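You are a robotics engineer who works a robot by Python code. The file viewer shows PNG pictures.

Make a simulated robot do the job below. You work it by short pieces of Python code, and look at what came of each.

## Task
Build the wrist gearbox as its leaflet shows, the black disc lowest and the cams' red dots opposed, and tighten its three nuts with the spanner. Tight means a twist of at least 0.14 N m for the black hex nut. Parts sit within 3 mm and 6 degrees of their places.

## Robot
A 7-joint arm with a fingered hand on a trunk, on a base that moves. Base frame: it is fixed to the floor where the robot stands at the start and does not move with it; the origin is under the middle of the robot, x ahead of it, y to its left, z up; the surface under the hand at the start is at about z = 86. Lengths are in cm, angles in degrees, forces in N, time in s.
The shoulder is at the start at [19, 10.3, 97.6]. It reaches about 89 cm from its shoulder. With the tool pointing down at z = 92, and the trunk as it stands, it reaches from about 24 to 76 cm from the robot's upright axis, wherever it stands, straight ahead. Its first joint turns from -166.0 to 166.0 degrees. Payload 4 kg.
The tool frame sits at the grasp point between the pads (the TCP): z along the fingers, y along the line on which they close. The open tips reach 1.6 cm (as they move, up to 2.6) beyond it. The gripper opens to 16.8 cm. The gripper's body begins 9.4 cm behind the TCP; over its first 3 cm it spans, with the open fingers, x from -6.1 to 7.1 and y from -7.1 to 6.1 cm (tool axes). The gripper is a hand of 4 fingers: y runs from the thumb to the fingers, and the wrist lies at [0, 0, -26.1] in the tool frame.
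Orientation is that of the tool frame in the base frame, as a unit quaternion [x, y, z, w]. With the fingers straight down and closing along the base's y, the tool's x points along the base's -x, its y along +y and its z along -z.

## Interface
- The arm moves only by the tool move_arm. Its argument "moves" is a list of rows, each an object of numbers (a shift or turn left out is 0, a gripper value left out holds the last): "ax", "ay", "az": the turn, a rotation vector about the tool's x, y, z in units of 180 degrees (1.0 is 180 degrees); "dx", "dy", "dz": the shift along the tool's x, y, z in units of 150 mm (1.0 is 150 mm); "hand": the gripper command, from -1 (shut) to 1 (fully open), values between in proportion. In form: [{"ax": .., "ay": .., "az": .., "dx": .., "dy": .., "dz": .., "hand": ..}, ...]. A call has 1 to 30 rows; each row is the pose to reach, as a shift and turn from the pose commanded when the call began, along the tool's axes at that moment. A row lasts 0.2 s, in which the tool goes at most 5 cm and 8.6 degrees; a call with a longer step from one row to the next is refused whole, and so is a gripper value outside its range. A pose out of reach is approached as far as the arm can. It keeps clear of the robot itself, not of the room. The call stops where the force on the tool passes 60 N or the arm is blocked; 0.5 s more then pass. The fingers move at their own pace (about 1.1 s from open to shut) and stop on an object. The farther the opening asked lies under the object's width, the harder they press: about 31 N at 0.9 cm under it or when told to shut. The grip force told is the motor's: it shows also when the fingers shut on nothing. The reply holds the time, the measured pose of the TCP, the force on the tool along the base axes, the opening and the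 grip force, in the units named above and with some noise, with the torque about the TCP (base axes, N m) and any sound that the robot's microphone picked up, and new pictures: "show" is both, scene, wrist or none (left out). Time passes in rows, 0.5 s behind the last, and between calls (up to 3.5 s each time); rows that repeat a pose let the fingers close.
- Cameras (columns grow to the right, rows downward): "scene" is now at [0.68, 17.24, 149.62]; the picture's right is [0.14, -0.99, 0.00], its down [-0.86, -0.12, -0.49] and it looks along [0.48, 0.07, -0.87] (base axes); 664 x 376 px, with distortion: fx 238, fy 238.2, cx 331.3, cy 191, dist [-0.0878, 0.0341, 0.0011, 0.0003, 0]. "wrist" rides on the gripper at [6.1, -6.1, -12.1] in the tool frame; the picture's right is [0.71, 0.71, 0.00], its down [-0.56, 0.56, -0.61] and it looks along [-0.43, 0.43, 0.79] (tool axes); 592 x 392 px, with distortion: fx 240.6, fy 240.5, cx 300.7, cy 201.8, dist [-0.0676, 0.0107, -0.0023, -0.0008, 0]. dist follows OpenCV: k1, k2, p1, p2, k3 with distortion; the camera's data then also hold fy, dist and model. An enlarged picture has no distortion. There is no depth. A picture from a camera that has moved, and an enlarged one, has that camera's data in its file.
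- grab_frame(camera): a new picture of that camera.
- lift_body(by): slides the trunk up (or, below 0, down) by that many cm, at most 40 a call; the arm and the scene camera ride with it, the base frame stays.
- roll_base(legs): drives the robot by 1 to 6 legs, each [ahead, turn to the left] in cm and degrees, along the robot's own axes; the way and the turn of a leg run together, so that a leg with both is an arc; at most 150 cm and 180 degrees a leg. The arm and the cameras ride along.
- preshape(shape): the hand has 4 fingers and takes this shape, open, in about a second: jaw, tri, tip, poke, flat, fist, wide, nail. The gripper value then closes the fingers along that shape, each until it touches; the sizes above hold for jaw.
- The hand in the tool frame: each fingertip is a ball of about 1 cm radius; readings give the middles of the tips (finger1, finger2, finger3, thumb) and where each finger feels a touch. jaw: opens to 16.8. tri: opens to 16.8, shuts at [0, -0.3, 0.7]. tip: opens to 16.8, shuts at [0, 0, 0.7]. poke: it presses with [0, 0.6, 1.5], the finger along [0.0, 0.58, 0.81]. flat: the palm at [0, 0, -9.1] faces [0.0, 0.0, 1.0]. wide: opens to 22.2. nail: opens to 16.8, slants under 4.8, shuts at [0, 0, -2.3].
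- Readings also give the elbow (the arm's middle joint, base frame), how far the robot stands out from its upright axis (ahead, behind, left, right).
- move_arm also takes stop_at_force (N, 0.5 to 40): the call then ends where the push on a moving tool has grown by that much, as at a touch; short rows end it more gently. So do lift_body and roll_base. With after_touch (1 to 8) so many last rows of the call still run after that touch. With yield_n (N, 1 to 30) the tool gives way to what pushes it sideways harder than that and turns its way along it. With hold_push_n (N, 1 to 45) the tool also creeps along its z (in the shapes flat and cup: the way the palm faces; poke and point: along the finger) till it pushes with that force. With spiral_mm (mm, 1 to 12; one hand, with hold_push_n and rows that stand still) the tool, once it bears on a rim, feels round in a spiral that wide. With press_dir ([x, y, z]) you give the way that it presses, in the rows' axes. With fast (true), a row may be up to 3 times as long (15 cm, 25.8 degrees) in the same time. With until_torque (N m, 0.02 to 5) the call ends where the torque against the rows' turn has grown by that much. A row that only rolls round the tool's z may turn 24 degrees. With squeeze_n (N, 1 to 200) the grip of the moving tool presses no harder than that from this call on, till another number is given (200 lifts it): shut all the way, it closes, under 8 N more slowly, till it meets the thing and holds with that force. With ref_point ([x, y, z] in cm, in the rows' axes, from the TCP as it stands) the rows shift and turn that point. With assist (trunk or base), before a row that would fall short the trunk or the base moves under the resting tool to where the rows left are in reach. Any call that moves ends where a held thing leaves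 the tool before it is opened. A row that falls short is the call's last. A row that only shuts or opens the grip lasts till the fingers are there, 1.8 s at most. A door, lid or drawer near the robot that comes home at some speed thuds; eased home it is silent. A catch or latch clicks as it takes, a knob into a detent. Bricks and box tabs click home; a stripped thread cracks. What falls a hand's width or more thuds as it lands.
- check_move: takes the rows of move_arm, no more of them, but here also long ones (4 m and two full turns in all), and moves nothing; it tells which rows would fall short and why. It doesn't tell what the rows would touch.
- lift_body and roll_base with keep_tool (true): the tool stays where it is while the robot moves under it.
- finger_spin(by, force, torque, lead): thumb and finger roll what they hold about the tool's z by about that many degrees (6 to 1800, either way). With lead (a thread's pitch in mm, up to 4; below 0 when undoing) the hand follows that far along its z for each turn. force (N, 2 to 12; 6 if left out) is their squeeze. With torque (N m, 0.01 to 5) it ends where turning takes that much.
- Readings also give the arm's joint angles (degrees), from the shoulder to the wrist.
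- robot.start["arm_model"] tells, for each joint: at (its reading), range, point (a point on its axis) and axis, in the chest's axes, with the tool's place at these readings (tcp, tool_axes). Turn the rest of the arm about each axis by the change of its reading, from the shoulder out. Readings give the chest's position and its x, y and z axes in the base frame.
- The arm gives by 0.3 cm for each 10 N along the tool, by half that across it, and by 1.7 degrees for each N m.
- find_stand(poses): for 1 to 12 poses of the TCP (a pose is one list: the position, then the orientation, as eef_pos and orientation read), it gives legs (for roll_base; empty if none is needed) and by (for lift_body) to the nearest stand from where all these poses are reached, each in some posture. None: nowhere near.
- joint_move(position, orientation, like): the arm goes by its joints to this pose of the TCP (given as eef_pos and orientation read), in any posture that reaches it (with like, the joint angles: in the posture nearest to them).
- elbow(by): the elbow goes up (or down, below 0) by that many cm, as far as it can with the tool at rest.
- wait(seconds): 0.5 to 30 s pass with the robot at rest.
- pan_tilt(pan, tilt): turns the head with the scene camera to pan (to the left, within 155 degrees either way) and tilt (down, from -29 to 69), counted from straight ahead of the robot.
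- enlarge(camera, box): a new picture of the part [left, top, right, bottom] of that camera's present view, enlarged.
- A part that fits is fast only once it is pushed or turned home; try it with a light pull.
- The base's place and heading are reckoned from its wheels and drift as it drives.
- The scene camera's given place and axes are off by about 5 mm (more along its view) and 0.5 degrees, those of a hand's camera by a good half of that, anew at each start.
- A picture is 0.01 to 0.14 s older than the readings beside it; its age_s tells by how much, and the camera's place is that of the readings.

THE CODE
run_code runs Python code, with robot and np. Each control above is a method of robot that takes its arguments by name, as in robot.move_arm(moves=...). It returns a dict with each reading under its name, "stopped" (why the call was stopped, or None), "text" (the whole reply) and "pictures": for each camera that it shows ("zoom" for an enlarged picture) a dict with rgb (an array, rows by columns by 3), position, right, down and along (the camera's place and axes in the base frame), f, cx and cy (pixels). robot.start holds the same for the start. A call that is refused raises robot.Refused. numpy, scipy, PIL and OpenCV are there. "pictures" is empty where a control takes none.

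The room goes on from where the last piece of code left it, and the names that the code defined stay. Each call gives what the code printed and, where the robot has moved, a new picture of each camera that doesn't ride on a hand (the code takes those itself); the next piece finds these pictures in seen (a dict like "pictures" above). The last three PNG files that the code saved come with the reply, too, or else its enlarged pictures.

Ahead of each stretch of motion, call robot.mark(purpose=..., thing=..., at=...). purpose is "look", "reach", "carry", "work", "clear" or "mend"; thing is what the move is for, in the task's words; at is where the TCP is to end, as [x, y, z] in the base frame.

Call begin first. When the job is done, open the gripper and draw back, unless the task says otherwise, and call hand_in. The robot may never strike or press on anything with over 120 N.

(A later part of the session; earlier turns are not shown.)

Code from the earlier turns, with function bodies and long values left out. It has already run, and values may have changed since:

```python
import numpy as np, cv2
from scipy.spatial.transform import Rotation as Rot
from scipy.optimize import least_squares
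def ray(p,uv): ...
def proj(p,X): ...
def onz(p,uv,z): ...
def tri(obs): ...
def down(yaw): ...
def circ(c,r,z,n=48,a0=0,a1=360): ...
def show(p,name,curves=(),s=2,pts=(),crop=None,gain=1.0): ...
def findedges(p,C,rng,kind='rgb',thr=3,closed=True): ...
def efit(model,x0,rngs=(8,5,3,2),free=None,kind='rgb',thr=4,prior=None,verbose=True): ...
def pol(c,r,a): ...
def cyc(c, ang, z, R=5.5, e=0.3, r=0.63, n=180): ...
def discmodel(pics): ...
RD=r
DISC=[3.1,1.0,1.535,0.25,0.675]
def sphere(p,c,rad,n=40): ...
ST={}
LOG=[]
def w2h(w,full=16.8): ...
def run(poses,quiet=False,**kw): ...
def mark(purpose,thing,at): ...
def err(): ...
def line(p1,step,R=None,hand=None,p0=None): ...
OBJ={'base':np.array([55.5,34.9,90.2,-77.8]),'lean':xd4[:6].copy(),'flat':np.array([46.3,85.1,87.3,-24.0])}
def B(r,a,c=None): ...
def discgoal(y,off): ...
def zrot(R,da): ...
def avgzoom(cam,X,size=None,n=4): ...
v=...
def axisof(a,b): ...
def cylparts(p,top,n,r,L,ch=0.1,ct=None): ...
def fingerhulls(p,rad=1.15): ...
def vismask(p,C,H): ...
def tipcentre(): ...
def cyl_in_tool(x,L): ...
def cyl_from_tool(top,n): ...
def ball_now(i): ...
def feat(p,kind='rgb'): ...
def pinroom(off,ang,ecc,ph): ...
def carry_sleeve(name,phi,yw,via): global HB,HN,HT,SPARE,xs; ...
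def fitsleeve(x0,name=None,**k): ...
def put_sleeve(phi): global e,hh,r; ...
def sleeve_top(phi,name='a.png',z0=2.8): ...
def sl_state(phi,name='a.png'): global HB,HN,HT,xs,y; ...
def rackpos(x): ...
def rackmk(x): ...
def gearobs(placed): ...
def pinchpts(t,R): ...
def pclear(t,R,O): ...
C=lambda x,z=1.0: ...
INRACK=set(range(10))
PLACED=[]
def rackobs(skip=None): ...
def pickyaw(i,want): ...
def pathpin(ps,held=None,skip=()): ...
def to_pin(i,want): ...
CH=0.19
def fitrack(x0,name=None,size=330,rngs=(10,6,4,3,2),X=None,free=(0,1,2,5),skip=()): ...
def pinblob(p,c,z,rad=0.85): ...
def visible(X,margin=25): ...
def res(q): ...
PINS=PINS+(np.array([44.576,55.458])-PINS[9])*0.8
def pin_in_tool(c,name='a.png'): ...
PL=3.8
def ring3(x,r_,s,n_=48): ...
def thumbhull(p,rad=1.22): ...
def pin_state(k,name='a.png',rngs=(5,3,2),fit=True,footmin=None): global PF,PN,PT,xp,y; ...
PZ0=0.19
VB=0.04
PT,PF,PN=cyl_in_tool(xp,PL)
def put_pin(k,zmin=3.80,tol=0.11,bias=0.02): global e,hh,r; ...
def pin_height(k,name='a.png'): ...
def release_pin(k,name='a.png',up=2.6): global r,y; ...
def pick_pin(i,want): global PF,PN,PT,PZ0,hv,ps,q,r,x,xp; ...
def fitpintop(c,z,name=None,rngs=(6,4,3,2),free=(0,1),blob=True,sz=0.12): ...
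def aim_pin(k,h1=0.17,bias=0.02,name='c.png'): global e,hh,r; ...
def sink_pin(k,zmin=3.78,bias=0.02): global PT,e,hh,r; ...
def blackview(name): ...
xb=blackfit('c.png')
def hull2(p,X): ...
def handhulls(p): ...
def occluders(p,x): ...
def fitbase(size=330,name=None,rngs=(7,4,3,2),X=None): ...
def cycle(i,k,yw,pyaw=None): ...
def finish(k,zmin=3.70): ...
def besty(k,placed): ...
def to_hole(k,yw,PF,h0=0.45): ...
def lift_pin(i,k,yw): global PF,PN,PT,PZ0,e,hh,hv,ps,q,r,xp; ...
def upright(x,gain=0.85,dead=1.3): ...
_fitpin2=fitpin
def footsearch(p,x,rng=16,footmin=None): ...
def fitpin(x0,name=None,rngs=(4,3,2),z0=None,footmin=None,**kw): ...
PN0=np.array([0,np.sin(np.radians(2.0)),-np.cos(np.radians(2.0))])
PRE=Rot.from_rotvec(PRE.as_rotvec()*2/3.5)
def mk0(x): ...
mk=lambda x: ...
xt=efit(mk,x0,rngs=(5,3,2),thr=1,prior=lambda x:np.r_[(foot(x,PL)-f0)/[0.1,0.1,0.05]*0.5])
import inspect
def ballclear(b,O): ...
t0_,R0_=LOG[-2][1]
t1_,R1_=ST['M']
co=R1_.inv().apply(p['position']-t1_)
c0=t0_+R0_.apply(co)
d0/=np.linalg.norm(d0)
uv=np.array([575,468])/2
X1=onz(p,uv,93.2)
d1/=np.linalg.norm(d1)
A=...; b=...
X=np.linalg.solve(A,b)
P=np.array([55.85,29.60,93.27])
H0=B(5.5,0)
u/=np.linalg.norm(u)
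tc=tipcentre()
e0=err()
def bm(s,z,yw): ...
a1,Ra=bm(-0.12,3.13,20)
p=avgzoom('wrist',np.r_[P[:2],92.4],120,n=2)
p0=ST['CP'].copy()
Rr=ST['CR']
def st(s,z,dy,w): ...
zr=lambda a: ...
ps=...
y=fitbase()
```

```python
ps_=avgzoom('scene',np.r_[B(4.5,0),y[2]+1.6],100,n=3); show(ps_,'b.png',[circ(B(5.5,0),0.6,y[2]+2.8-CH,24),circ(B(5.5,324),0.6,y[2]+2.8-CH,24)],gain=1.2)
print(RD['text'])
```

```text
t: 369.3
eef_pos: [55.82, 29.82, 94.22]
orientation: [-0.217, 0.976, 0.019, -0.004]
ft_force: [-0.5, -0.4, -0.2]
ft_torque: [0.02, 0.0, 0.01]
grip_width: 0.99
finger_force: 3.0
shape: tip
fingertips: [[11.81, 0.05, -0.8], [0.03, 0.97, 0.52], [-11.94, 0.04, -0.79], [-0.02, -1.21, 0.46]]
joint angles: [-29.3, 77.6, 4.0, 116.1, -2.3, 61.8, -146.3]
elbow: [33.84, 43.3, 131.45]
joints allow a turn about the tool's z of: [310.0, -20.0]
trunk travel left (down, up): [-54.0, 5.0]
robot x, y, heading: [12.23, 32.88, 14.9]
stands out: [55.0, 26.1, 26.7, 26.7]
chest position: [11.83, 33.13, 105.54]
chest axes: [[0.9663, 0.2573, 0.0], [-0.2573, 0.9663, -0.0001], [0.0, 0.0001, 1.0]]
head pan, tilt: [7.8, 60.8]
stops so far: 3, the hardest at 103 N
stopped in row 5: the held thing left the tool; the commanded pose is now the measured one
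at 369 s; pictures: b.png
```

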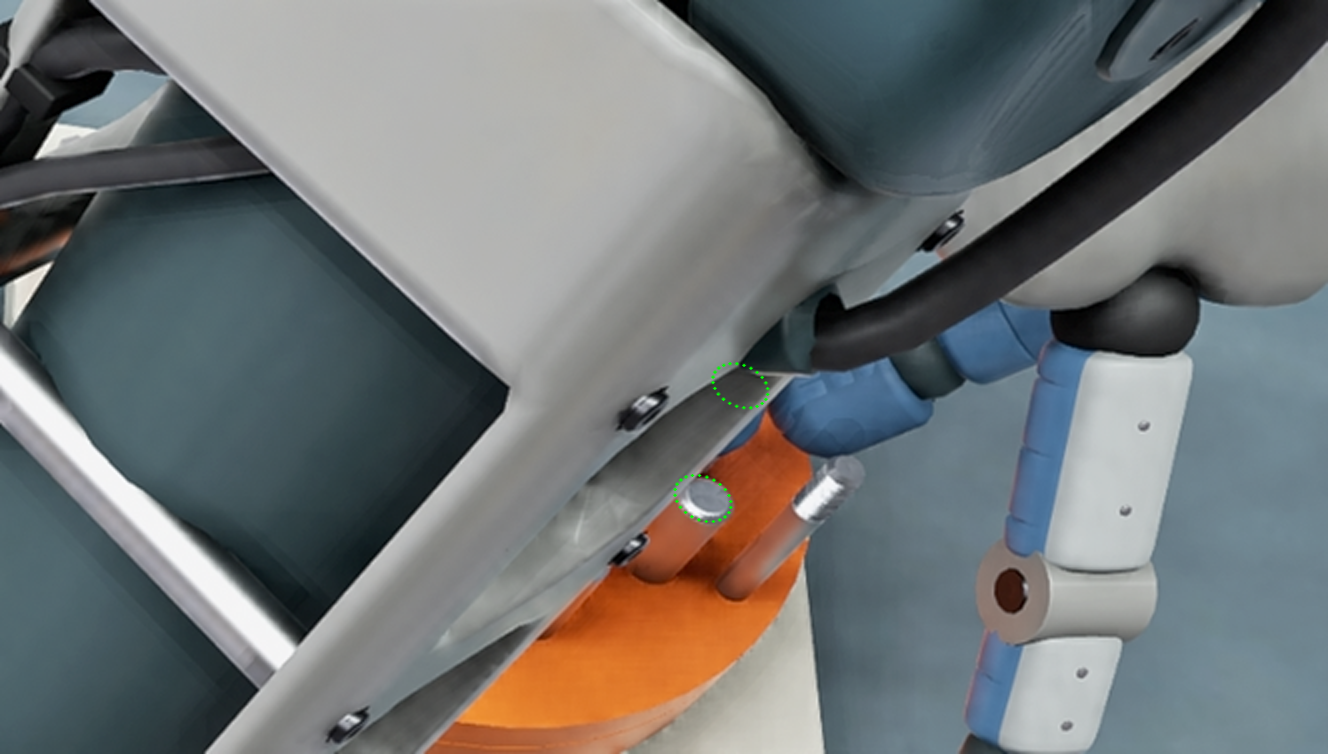

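```python
p0=ST['CP'].copy(); R=ST['CR']; tgt=p0+np.r_[0.9*u,2.6]; mark('clear','steel pin',tgt)
r=run([(p0+[0,0,0.6],R,w2h(1.5)),(p0+np.r_[0.4*u,1.6],zr(-4)*R,w2h(1.9)),(tgt,zr(-10)*R,None)],squeeze_n=200)
y=fitbase(); OBJ['base']=y.copy(); z=pin_height(0,'a.png')
```

```text
t 370.3 stop: None | tcp [56.676 30.278 96.82 ] yaw 15.03 tilt [-0.494  1.842] err [0.026 0.213 0.082] trunk [-54.0, 5.0]
    {'ft_force': [0.1, 0.0, -0.3], 'ft_torque': [0.0, -0.04, 0.01], 'grip_width': 1.92, 'finger_force': 0.0, 'joint angles': [-29.0, 76.3, 2.3, 112.3, -3.2, 66.8, -134.4], "joints allow a turn about the tool's z of": [300.0, -40.0], 'stops so far': '3, the hardest at 103 N'}
fit n 126 med|r| 0.14 inl 0.94
pin 0 top over base 2.86 score 11 off [-0.017  0.008]
at 370 s; pictures: scene, a.png
```

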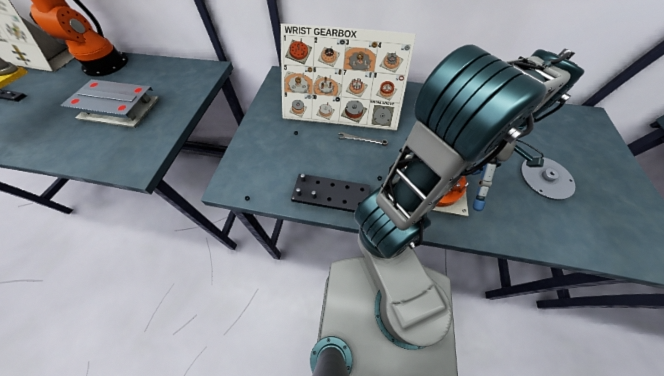

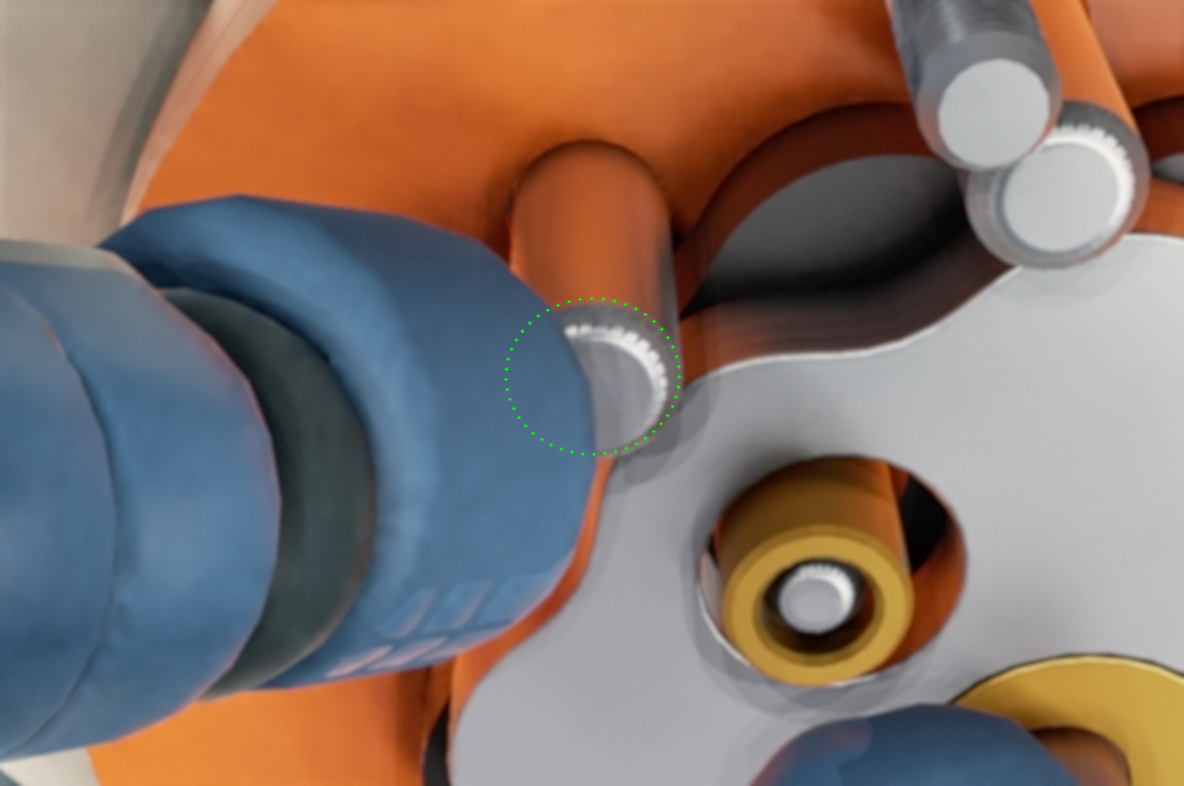

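```python
PLACED.append(0); print(PLACED,INRACK,[(i,PINS[i]) for i in INRACK])
for k,pl in ((3,PLACED),(1,PLACED+[3]),(2,PLACED+[3,1]),(2,PLACED),(1,PLACED+[2]),(3,PLACED+[2,1])): print(k,besty(k,pl))
print(v,xb)
```

```text
[4, 5, 8, 7, 6, 9, 0] {0, 1, 5} [(0, array([35.874, 72.002])), (1, array([36.814, 67.601])), (5, array([40.763, 73.047]))]
3 [(-158, np.float64(0.22)), (-26, np.float64(0.15)), (1, np.float64(0.44)), (22, np.float64(0.2))]
1 [(-14, np.float64(0.39)), (10, np.float64(1.47))]
2 [(-107, np.float64(0.5)), (-83, np.float64(0.5))]
2 [(-155, np.float64(0.34)), (-107, np.float64(0.5)), (-83, np.float64(0.5)), (22, np.float64(0.39))]
1 [(-155, np.float64(1.02)), (28, np.float64(1.0))]
3 [(-26, np.float64(0.15))]
[ 55.914  35.624  92.058 -78.958] [ 56.053  35.202 -78.393]
at 370 s; pictures: none, as the robot has not moved
```

```python
print([ (i,pickyaw(i,0)) for i in INRACK])
ok=cycle(5,3,0); print(ok)
```

```text
[(0, (-20, 1.11, 22.5)), (1, (-20, 1.11, 19.3)), (5, (-16, 2.43, 25.1))]
pick yaw -16 2.43 25.1
14 rows; fingers (1.1, 'p5', 13) shoulder 13.6 foot None
every row is in reach
hover: pin [40.674 73.001] [40.638 72.979 90.422] (97, 0.18) err [ 0.052 -0.113 -0.076]
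pin top [40.65  73.066 90.363] (109, 0.29) in tool [ 0.119 -0.051  0.241] tips [[-0.04, 2.13, 0.73], [0.04, -2.1, 0.63]]
True
held 0.54 [None, [0.04, 0.56, 0.71], None, [0.1, -0.61, 0.66]]
carry height 98.6 foot 1.24 fingers 2.49
17 rows; fingers (0.48, 'stud0', 15) shoulder 17.4 foot (1.41, 'pin4', 12)
t 379.6 stop: None | tcp [60.99  38.46  94.554] yaw -0.08 tilt [0.053 2.249] err [0.071 0.183 0.059] trunk [-54.0, 5.0]
    {'ft_force': [-0.4, 0.0, -1.2], 'ft_torque': [0.0, -0.02, -0.02], 'grip_width': 0.49, 'finger_force': 4.2, 'touch': [None, [0.07, 0.67, 0.75], None, [0.16, -0.43, 0.66]], 'joint angles': [-37.0, 70.4, 9.3, 108.7, -4.5, 62.6, -104.3], "joints allow a turn about the tool's z of": [270.0, -70.0], 'stops so far': '3, the hardest at 103 N'}
fit n 82 med|r| 0.16 inl 1.00
pin [(23, 1.06), (15, 1.13), (24, 0.18), (17, 1.17)] top [0.2   0.07  0.247] foot [-0.033  0.3    4.033] tips y 0.08
foot - hole [0.465 0.615] radial 0.71 tangential 0.30 over base 0.47 tilt [-3.588 -5.727]
False
at 380 s; pictures: scene, b.png, a.png
```

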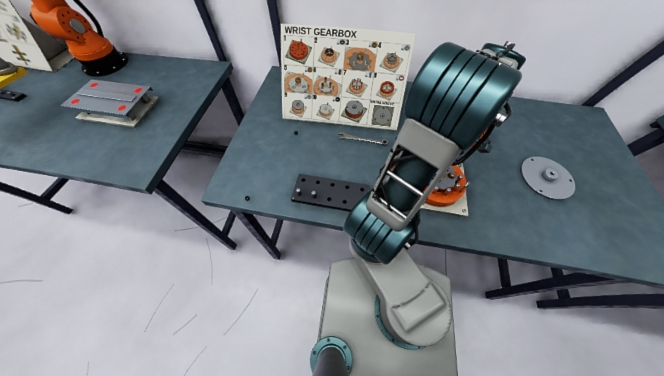

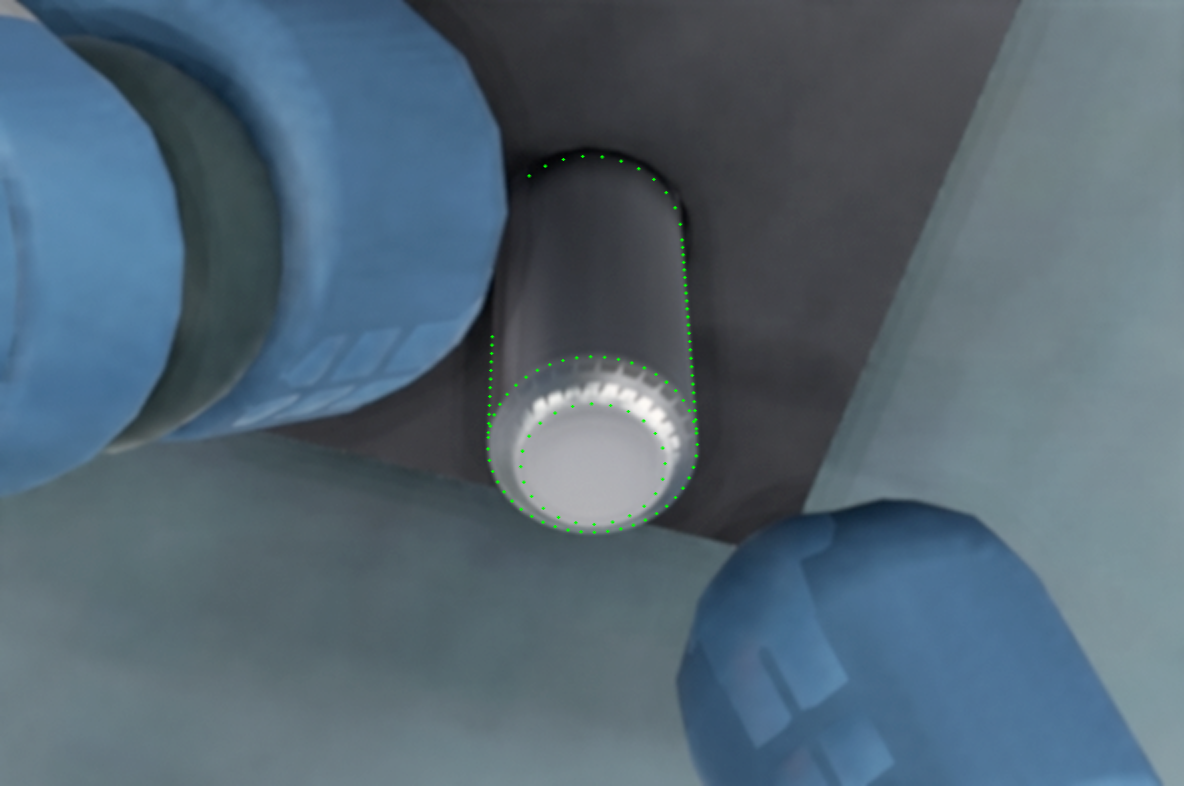

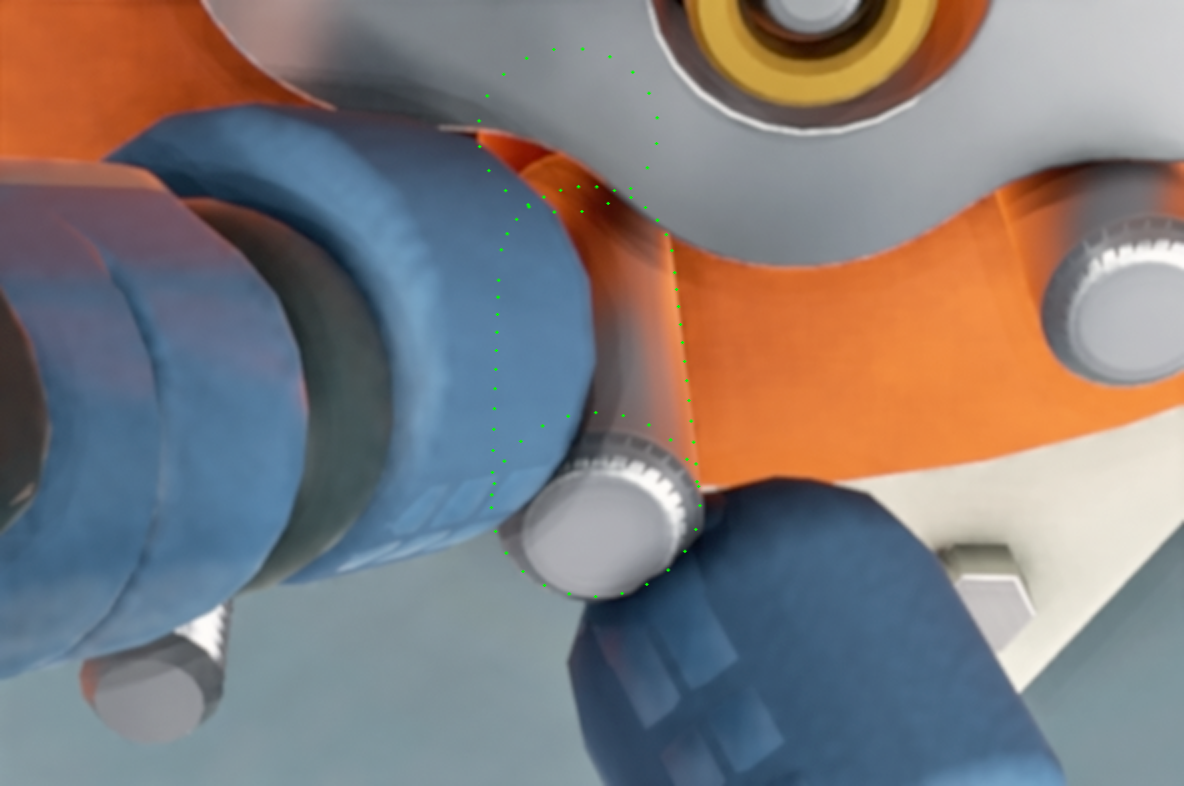

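```python
p=avgzoom('wrist',np.r_[B(5.7,108),y[2]+1.6],98,n=4); show(p,'a.png',gain=1.3)
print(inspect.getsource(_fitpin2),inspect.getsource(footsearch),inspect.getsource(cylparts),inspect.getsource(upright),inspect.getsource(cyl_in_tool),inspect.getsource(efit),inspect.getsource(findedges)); print(PL,CH,VB,PN0,y)
```

```text
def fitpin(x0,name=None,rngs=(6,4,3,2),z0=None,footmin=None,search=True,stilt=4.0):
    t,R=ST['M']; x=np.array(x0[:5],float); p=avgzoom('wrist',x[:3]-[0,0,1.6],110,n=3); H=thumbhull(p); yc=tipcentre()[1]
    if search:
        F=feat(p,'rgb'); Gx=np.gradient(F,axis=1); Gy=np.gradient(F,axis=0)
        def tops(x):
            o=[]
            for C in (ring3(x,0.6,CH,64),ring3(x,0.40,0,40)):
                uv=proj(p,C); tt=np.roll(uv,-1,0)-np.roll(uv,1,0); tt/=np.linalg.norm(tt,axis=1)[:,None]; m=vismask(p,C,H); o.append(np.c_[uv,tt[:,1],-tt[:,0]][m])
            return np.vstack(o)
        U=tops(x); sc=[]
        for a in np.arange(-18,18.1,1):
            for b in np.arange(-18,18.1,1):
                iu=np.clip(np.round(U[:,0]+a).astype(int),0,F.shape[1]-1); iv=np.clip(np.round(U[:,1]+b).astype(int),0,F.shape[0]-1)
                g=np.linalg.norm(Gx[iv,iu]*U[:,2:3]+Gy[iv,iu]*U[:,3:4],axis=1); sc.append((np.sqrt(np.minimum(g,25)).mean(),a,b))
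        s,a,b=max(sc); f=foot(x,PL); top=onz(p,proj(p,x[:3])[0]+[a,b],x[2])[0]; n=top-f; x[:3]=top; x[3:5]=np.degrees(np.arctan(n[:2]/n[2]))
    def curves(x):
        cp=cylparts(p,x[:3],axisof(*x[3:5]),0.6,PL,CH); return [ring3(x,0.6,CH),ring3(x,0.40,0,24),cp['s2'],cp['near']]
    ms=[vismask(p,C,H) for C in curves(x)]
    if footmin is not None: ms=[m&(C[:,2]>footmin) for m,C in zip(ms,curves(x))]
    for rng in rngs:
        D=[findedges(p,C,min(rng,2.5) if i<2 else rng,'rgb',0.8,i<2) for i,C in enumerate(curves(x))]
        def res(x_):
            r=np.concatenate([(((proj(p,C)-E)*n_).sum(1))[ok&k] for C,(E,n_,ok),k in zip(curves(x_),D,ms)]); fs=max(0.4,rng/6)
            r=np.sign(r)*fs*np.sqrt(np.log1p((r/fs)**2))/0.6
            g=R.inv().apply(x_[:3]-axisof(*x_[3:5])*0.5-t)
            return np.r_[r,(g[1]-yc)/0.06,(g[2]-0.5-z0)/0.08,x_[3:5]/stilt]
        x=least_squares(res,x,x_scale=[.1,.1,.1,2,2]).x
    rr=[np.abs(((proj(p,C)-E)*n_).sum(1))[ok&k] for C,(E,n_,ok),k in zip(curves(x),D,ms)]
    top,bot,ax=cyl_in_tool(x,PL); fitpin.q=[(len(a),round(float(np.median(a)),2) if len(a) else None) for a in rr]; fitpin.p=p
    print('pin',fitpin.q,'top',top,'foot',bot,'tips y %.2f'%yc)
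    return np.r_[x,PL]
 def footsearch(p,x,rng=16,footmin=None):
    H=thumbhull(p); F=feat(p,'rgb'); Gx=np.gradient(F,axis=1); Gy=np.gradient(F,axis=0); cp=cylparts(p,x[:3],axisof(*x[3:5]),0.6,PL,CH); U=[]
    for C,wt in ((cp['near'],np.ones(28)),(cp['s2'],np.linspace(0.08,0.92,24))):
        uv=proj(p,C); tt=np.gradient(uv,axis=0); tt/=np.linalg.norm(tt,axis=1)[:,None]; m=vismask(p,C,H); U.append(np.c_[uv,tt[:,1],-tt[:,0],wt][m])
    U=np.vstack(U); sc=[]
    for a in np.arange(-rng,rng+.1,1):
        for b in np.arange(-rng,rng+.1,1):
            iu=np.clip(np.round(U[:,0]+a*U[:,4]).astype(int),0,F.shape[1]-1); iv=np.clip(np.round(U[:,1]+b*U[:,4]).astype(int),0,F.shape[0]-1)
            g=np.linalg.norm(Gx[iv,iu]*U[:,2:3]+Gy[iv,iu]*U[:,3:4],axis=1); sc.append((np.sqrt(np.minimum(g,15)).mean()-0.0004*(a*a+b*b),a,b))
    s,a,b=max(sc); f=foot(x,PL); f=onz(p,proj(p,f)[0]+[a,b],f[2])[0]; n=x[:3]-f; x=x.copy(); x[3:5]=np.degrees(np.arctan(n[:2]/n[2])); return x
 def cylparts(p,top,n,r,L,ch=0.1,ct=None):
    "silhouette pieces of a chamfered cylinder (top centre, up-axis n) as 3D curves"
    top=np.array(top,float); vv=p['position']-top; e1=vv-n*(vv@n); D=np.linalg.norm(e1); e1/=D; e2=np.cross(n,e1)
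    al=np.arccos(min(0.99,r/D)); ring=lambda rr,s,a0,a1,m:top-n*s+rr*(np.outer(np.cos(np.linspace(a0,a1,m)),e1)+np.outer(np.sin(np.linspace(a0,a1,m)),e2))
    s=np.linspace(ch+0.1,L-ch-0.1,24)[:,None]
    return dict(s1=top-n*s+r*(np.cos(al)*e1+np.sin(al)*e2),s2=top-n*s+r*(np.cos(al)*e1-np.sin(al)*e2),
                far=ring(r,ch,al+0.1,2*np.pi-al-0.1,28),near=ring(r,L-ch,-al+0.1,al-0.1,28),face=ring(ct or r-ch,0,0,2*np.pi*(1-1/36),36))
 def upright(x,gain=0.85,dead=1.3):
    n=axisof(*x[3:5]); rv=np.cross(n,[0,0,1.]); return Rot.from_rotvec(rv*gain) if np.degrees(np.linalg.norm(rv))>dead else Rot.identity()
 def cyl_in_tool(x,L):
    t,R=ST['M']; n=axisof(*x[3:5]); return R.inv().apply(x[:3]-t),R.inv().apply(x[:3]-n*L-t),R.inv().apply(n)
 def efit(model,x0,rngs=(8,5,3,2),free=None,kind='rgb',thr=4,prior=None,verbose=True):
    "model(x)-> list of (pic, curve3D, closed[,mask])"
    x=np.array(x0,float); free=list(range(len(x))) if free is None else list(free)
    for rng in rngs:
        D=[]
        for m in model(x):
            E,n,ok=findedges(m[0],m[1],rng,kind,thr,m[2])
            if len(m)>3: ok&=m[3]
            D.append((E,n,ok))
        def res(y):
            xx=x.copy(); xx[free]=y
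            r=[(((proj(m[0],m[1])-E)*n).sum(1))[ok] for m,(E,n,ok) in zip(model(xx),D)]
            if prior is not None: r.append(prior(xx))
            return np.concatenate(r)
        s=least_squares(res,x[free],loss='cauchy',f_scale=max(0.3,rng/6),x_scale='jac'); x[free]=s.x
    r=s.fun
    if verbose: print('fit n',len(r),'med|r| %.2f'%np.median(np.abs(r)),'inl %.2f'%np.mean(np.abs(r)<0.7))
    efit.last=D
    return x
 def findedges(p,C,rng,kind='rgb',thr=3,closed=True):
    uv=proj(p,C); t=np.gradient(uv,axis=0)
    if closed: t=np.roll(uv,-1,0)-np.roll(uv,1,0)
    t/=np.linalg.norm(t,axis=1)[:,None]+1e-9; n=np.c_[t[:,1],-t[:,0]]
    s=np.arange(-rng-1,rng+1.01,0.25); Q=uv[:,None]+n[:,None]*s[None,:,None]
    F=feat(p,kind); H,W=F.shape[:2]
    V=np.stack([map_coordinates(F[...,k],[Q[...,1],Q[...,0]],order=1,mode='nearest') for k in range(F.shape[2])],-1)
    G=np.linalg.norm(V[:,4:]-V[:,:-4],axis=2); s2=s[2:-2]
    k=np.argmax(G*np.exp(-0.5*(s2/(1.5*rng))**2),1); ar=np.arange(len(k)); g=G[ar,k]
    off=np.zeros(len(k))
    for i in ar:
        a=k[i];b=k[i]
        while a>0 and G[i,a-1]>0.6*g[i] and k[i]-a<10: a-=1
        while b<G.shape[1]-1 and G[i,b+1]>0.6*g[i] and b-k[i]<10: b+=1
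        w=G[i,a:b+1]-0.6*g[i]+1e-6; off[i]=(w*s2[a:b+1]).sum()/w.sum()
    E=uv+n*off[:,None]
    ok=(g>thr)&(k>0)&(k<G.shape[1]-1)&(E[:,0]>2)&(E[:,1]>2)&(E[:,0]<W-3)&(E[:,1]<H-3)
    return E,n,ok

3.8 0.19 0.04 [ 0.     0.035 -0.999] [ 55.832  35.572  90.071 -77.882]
at 380 s; pictures: a.png
```

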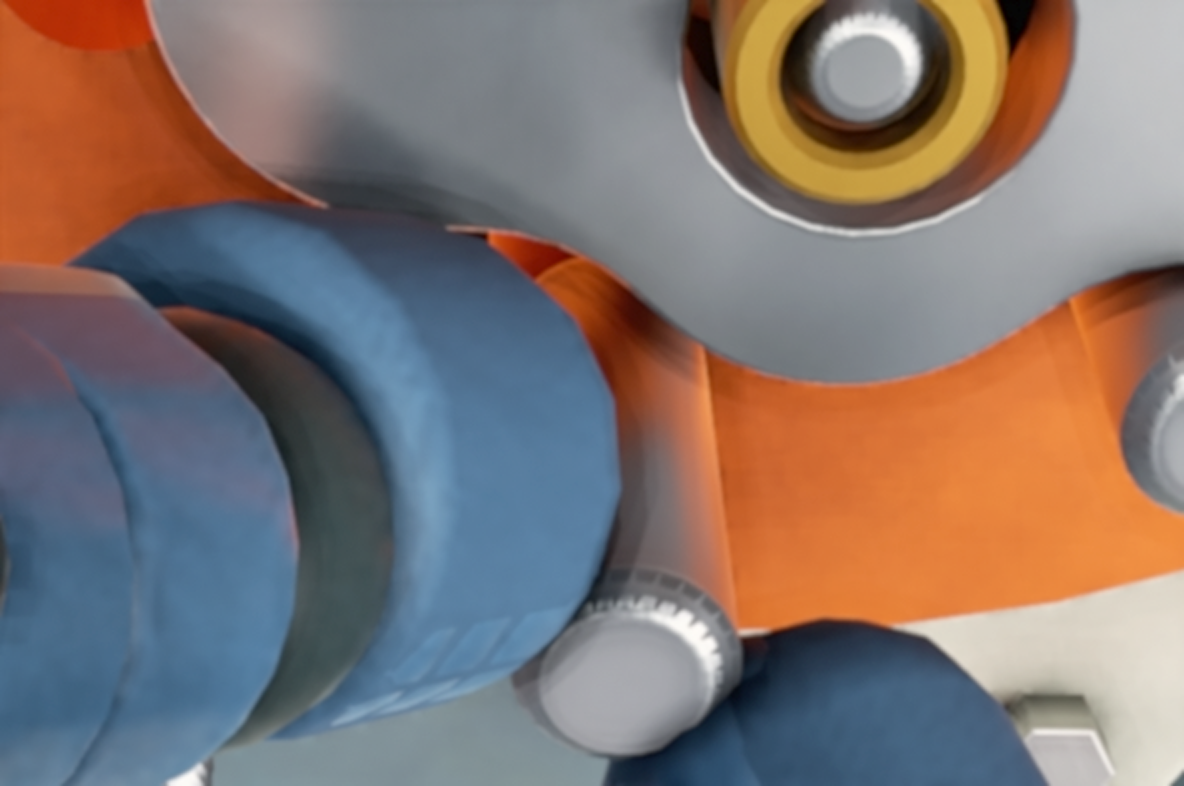

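```python
def dcurve(p,C,uv):
    U=proj(p,C); A,Bq=U[:-1],U[1:]; out=[]
    for q_ in np.atleast_2d(uv):
        d=Bq-A; s=np.clip(((q_-A)*d).sum(1)/(d*d).sum(1),0,1); P_=A+d*s[:,None]; j=np.argmin(np.linalg.norm(P_-q_,axis=1)); n=np.array([d[j,1],-d[j,0]])/np.linalg.norm(d[j]); out.append((q_-P_[j])@n)
    return np.array(out)
def manpin(p,x0,top,side,near,z0):
    t,R=ST['M']; yc=tipcentre()[1]; f=lambda a:(np.array(a,float)+0.5)/2-0.5
    def res(x):
        cp=cylparts(p,x[:3],axisof(*x[3:5]),0.6,PL,CH); C=ring3(x,0.6,CH,96); C=np.vstack([C,C[:1]])
        g=R.inv().apply(x[:3]-axisof(*x[3:5])*0.5-t)
        return np.r_[dcurve(p,C,f(top))/0.7,dcurve(p,cp['s2'],f(side))/0.5,dcurve(p,cp['near'],f(near))/0.7,(g[1]-yc)/0.06,(g[2]-0.5-z0)/0.08,x[3:5]/4]
    s=least_squares(res,np.array(x0[:5],float),x_scale=[.1,.1,.1,2,2]); print('res',s.fun.round(1)); return np.r_[s.x,PL]
x0=np.r_[cyl_from_tool(PT,PN0),PL]
xp=manpin(p,x0,[(612,571),(650,569),(700,590),(735,630),(742,665),(513,680),(620,756),(560,742)],[(706,350),(722,490),(737,630)],[(537,280),(555,267),(577,257)],PZ0)
PT,PF,PN=cyl_in_tool(xp,PL); print(xp,PT,PF)
e,hh=pin_state(3,name=None,fit=False)
cp=cylparts(p,xp[:3],axisof(*xp[3:5]),0.6,PL,CH); Cg=cyc(v[:2]+y[:2]-[55.85,35.37],v[3]+20,y[2]+2,5.5,0.25,0.675,360)
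show(p,'a.png',[ring3(xp,0.6,CH)[::2],cp['s2'][::2],cp['s1'][::2],cp['near'][::2],circ(B(5.5,108),0.62,y[2],30),circ(B(5.5,72),0.62,y[2],30),circ(B(5.5,144),0.6,y[2]+2.85-CH,30)],gain=1.3)
show(fitbase.p,'b.png',[circ(y[:2],8.3,y[2],100)]+[circ(B(5.5,36*k),0.62,y[2],16) for k in (1,2,3)]+[circ(B(5.5,36*k),0.6,y[2]+2.85-CH,16) for k in PLACED])
```

```text
res [ 1.2 -0.6  0.6 -0.1 -0.7  1.   1.2  0.2  0.1  0.1  1.2  0.3  0.3 -0.2  2.   1.5  0.1 -0.1]
[60.89  38.692 94.205  0.43  -0.486  3.8  ] [0.101 0.218 0.357] [0.133 0.101 4.155]
fit n 80 med|r| 0.16 inl 1.00
foot - hole [0.298 0.42 ] radial 0.47 tangential 0.21 over base 0.34 tilt [ 0.43  -0.486]
at 380 s; pictures: a.png, b.png
```

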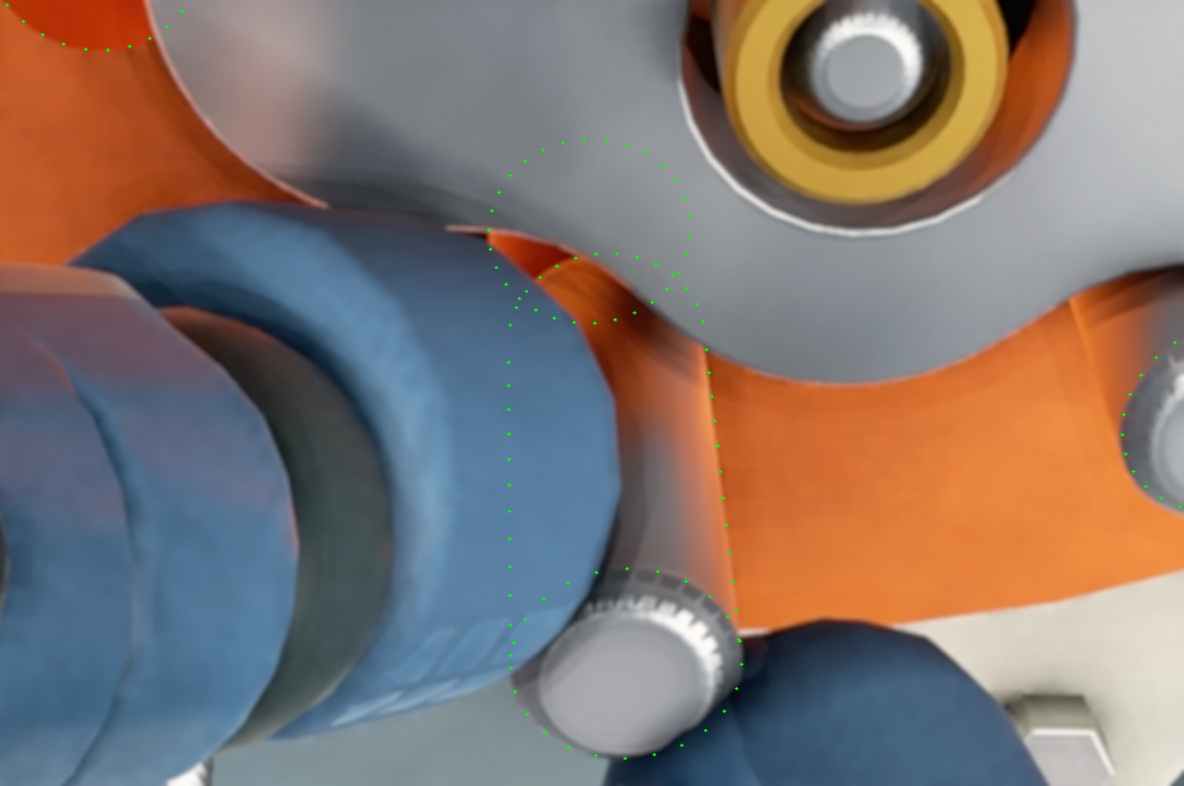

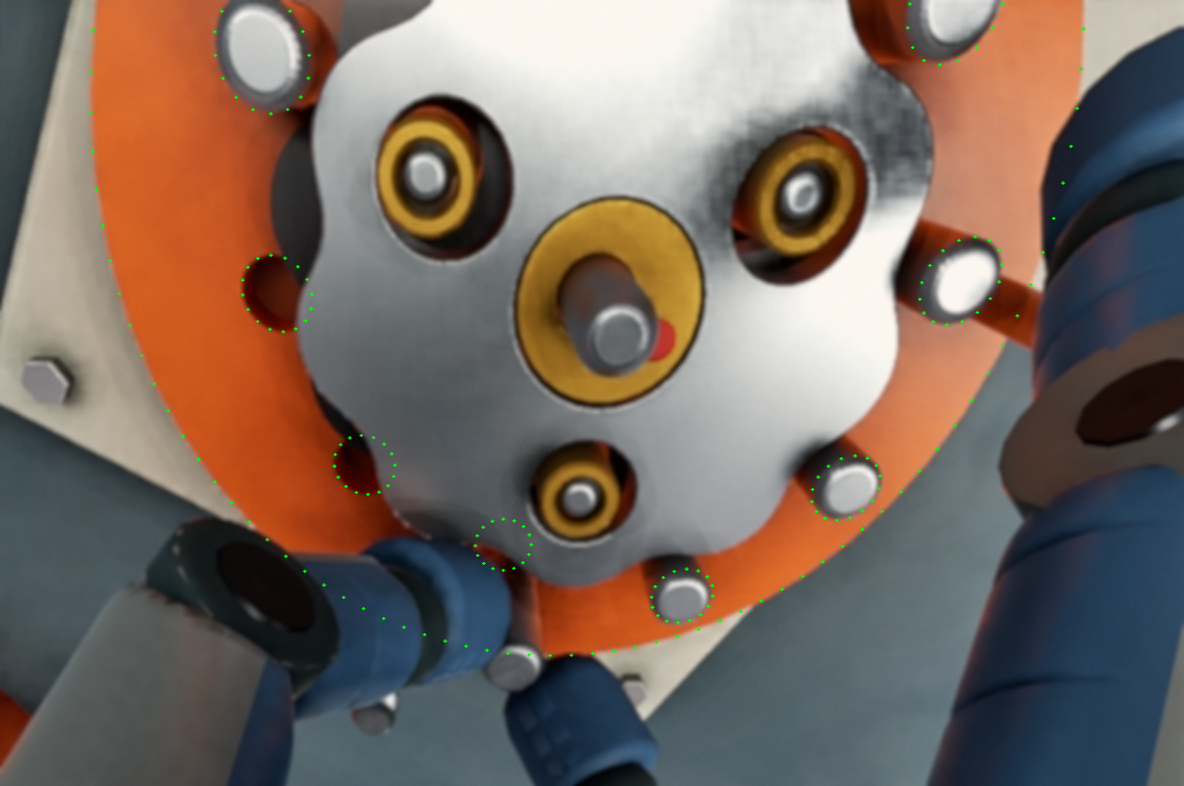

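```python
def aim2(k,h1=0.17,bias=0.03,name='a.png'):
    global e,hh,r
    ur=pol((0,0),bias,y[3]+36*k); tg=ST['CP']+np.r_[ur-e,-(hh-h1)]; n=max(1,int(np.ceil(np.linalg.norm(tg-ST['CP'])/0.3)))
    ps=[(ST['CP']+(tg-ST['CP'])*np.array([min(1,(i+1.5)/n)]*2+[(i+1)/n]),ST['CR'],None) for i in range(n)]
    mark('carry','steel pin',tg-[0,0,0.4]); r=run(ps); e,hh=pin_state(k,name,fit=False)
aim2(3); print(RD.get('touch'))
```

```text
t 380.3 stop: None | tcp [60.802 37.738 94.399] yaw -0.17 tilt [0.066 2.192] err [ 0.155 -0.134  0.07 ] trunk [-54.0, 5.0]
    {'ft_force': [-0.4, 0.0, 0.3], 'ft_torque': [-0.03, -0.02, 0.01], 'grip_width': 0.49, 'finger_force': 4.2, 'touch': [None, [0.11, 0.7, 0.73], None, [0.11, -0.56, 0.68]], 'joint angles': [-36.7, 70.8, 9.3, 109.2, -4.5, 62.2, -105.1], "joints allow a turn about the tool's z of": [270.0, -70.0], 'stops so far': '3, the hardest at 103 N'}
fit n 65 med|r| 0.16 inl 0.98
foot - hole [0.16  0.023] radial 0.15 tangential -0.06 over base 0.14 tilt [ 0.42  -0.429]
[None, [0.11, 0.7, 0.73], None, [0.11, -0.56, 0.68]]
at 380 s; pictures: scene, a.png
```

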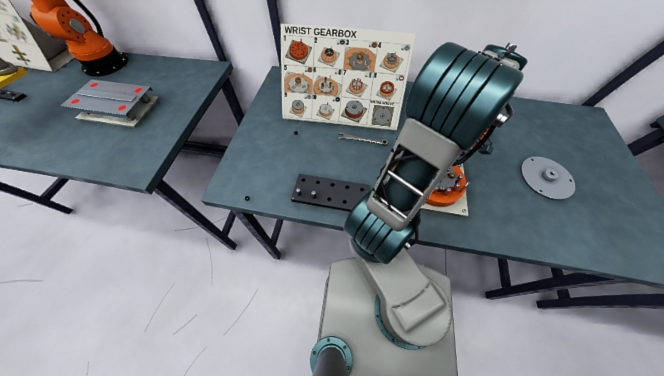

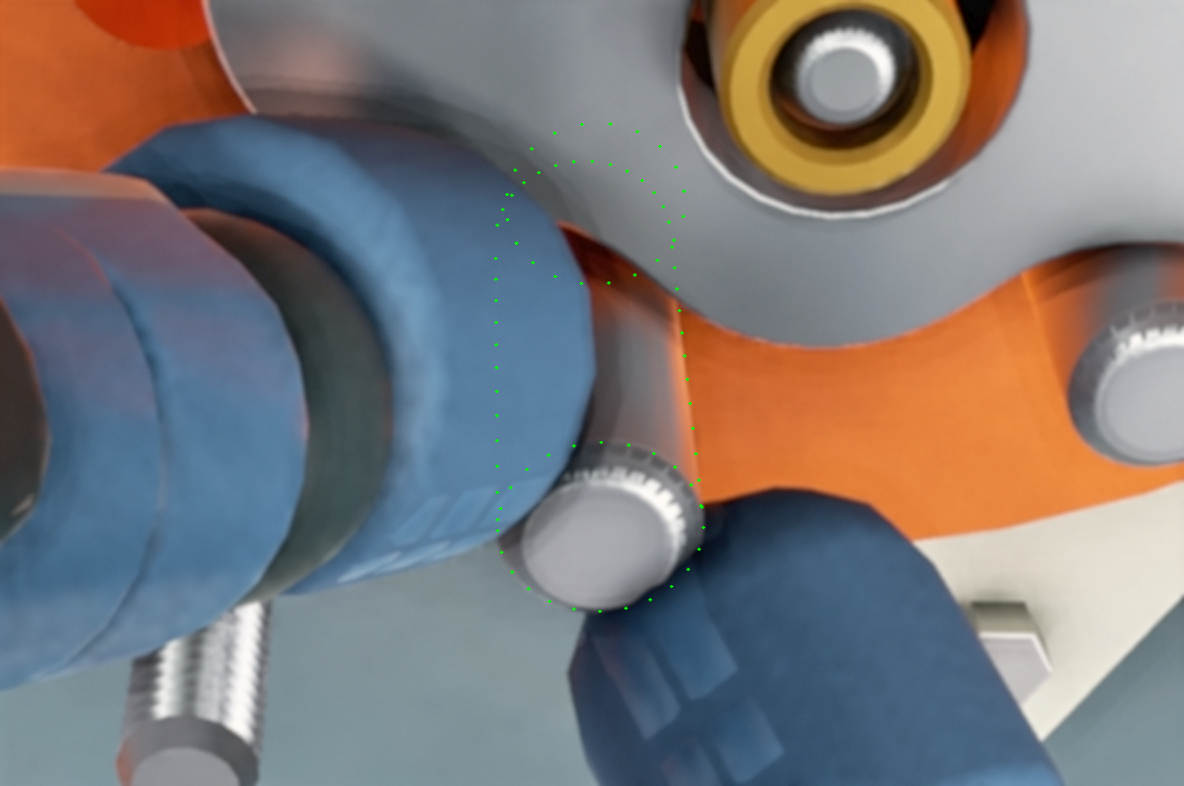

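```python
p=avgzoom('wrist',np.r_[B(5.0,100),y[2]+1],190,n=3)
show(p,'a.png',[circ(y[:2],8.3,y[2],200)]+[circ(B(5.5,36*k),0.62,y[2],24) for k in (1,2,3)]+[circ(B(5.5,36*k),0.6,y[2]+2.85-CH,24) for k in PLACED],gain=1.2)
print(y)
```

```text
[ 55.785  35.244  90.106 -77.884]
at 380 s; pictures: a.png
```

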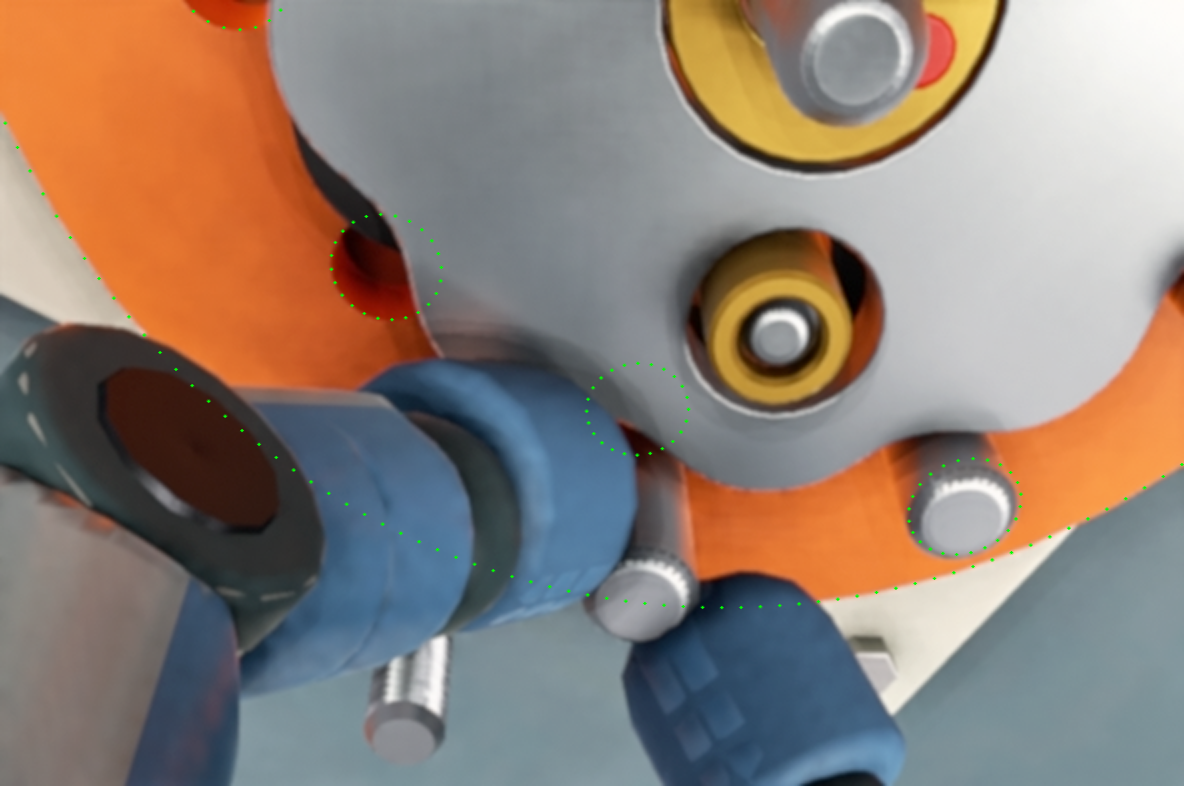

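```python
def greyfit(p=None):
    p=p or avgzoom('wrist',np.r_[B(0,0),y[2]+2],300,n=2); H=handhulls(p); cyl=lambda c_,r_,z0,z1:hull2(p,np.vstack([circ(c_,r_,z0,20),circ(c_,r_,z1,20)]))
    H+=[cyl(B(5.5,36*k),0.66,y[2]+1.9,y[2]+2.85) for k in PLACED]+[cyl(B(0,0),0.66,y[2]+2,y[2]+4.4)]+[cyl(B(3.1,120*k),0.76,y[2]+2,y[2]+2.85) for k in range(3)]+[cyl(B(7.2,90+120*k),0.5,y[2]+2,y[2]+5.1) for k in range(3)]
    t,R=ST['M']
    if RD['finger_force']>2 and RD['grip_width']<1.5: H.append(hull2(p,np.vstack([sphere(p,t+R.apply(PT),0.68),sphere(p,t+R.apply(PT+(PF-PT)*0.55),0.68)])))
    H=[h_ for h_ in H if h_ is not None]; cv=lambda x:discmodel([p])([x[0],x[1],x[2],x[3],20]+DISC)
    x0=np.r_[discgoal(y,-0.25),y[2]+2,y[3]-1]; ms=[vismask(p,m[1],H) for m in cv(x0)]; mk=lambda x:[tuple(m[:3])+(k,) for m,k in zip(cv(x),ms)]
    x=efit(mk,x0,rngs=(5,3,2),thr=0.8); greyfit.c=[m[1][m[3]] for m in mk(x)]; greyfit.p=p
    C=cyc(x[:2],x[3]+20,0,5.5,0.25,0.675,2880)[:,:2]; greyfit.C=C
    print('grey',x,'off',x[:2]-discgoal(y,-0.25),'ang %.2f'%(x[3]-y[3]),'room',np.array([np.linalg.norm(C-B(5.5,36*k),axis=1).min()-0.6 for k in range(10)]).round(3)); return x
v=greyfit(); show(greyfit.p,'a.png',greyfit.c,gain=1.1)
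pm=(xp[:3]-axisof(*xp[3:5])*2.3)[:2]+pol((0,0),VB,45); d=np.linalg.norm(greyfit.C-pm,axis=1); j=d.argmin(); print('pin to grey',d[j]-0.6,'dir',np.degrees(np.arctan2(*(greyfit.C[j]-pm)[::-1])))
```

```text
fit n 237 med|r| 0.39 inl 0.66
grey [ 55.798  35.571  92.061 -79.253] off [0.065 0.082] ang -1.37 room [ 0.143  0.08   0.013 -0.048 -0.078 -0.029  0.122  0.219  0.224  0.194]
pin to grey 0.12390313339560444 dir -177.42364222455473
at 380 s; pictures: a.png
```

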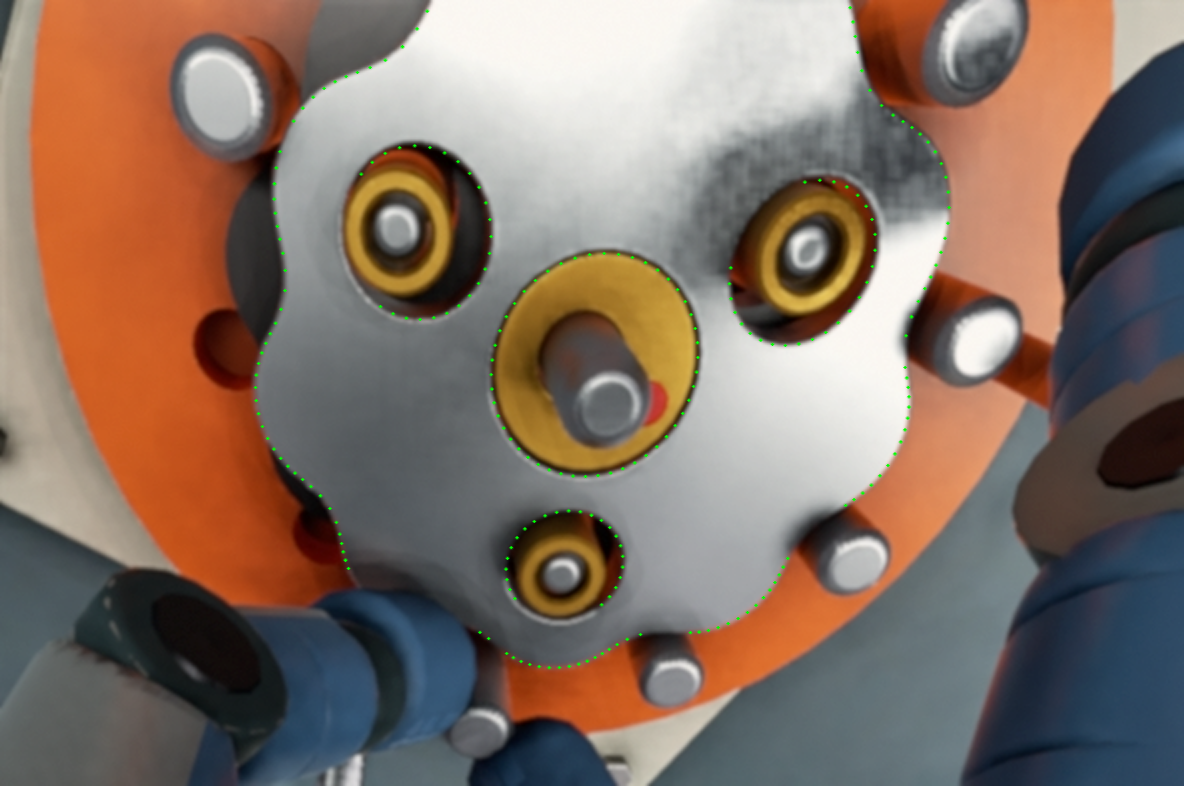

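```python
sink_pin(3,zmin=3.72,bias=0.0); print(RD.get('touch'))
```

```text
t 381.4 stop: None | tcp [60.627 37.861 93.758] yaw -0.06 tilt [0.142 2.203] err [0.124 0.01  0.003] trunk [-54.0, 5.0]
    {'ft_force': [0.2, 0.7, 1.2], 'ft_torque': [0.0, 0.03, 0.04], 'grip_width': 0.36, 'finger_force': 4.1, 'touch': [None, [0.0, 0.45, 1.03], None, [0.0, -0.25, 0.9]], 'joint angles': [-37.0, 71.1, 9.4, 110.2, -4.3, 61.0, -105.4], "joints allow a turn about the tool's z of": [270.0, -70.0], 'stops so far': '3, the hardest at 103 N'}
fit n 66 med|r| 0.15 inl 0.98
foot - hole [-0.046  0.012] radial -0.03 tangential 0.03 over base -0.38 tilt [ 0.341 -0.439]
tcp over base 3.77
[None, [0.0, 0.45, 1.03], None, [0.0, -0.25, 0.9]]
at 381 s; pictures: scene, a.png
```

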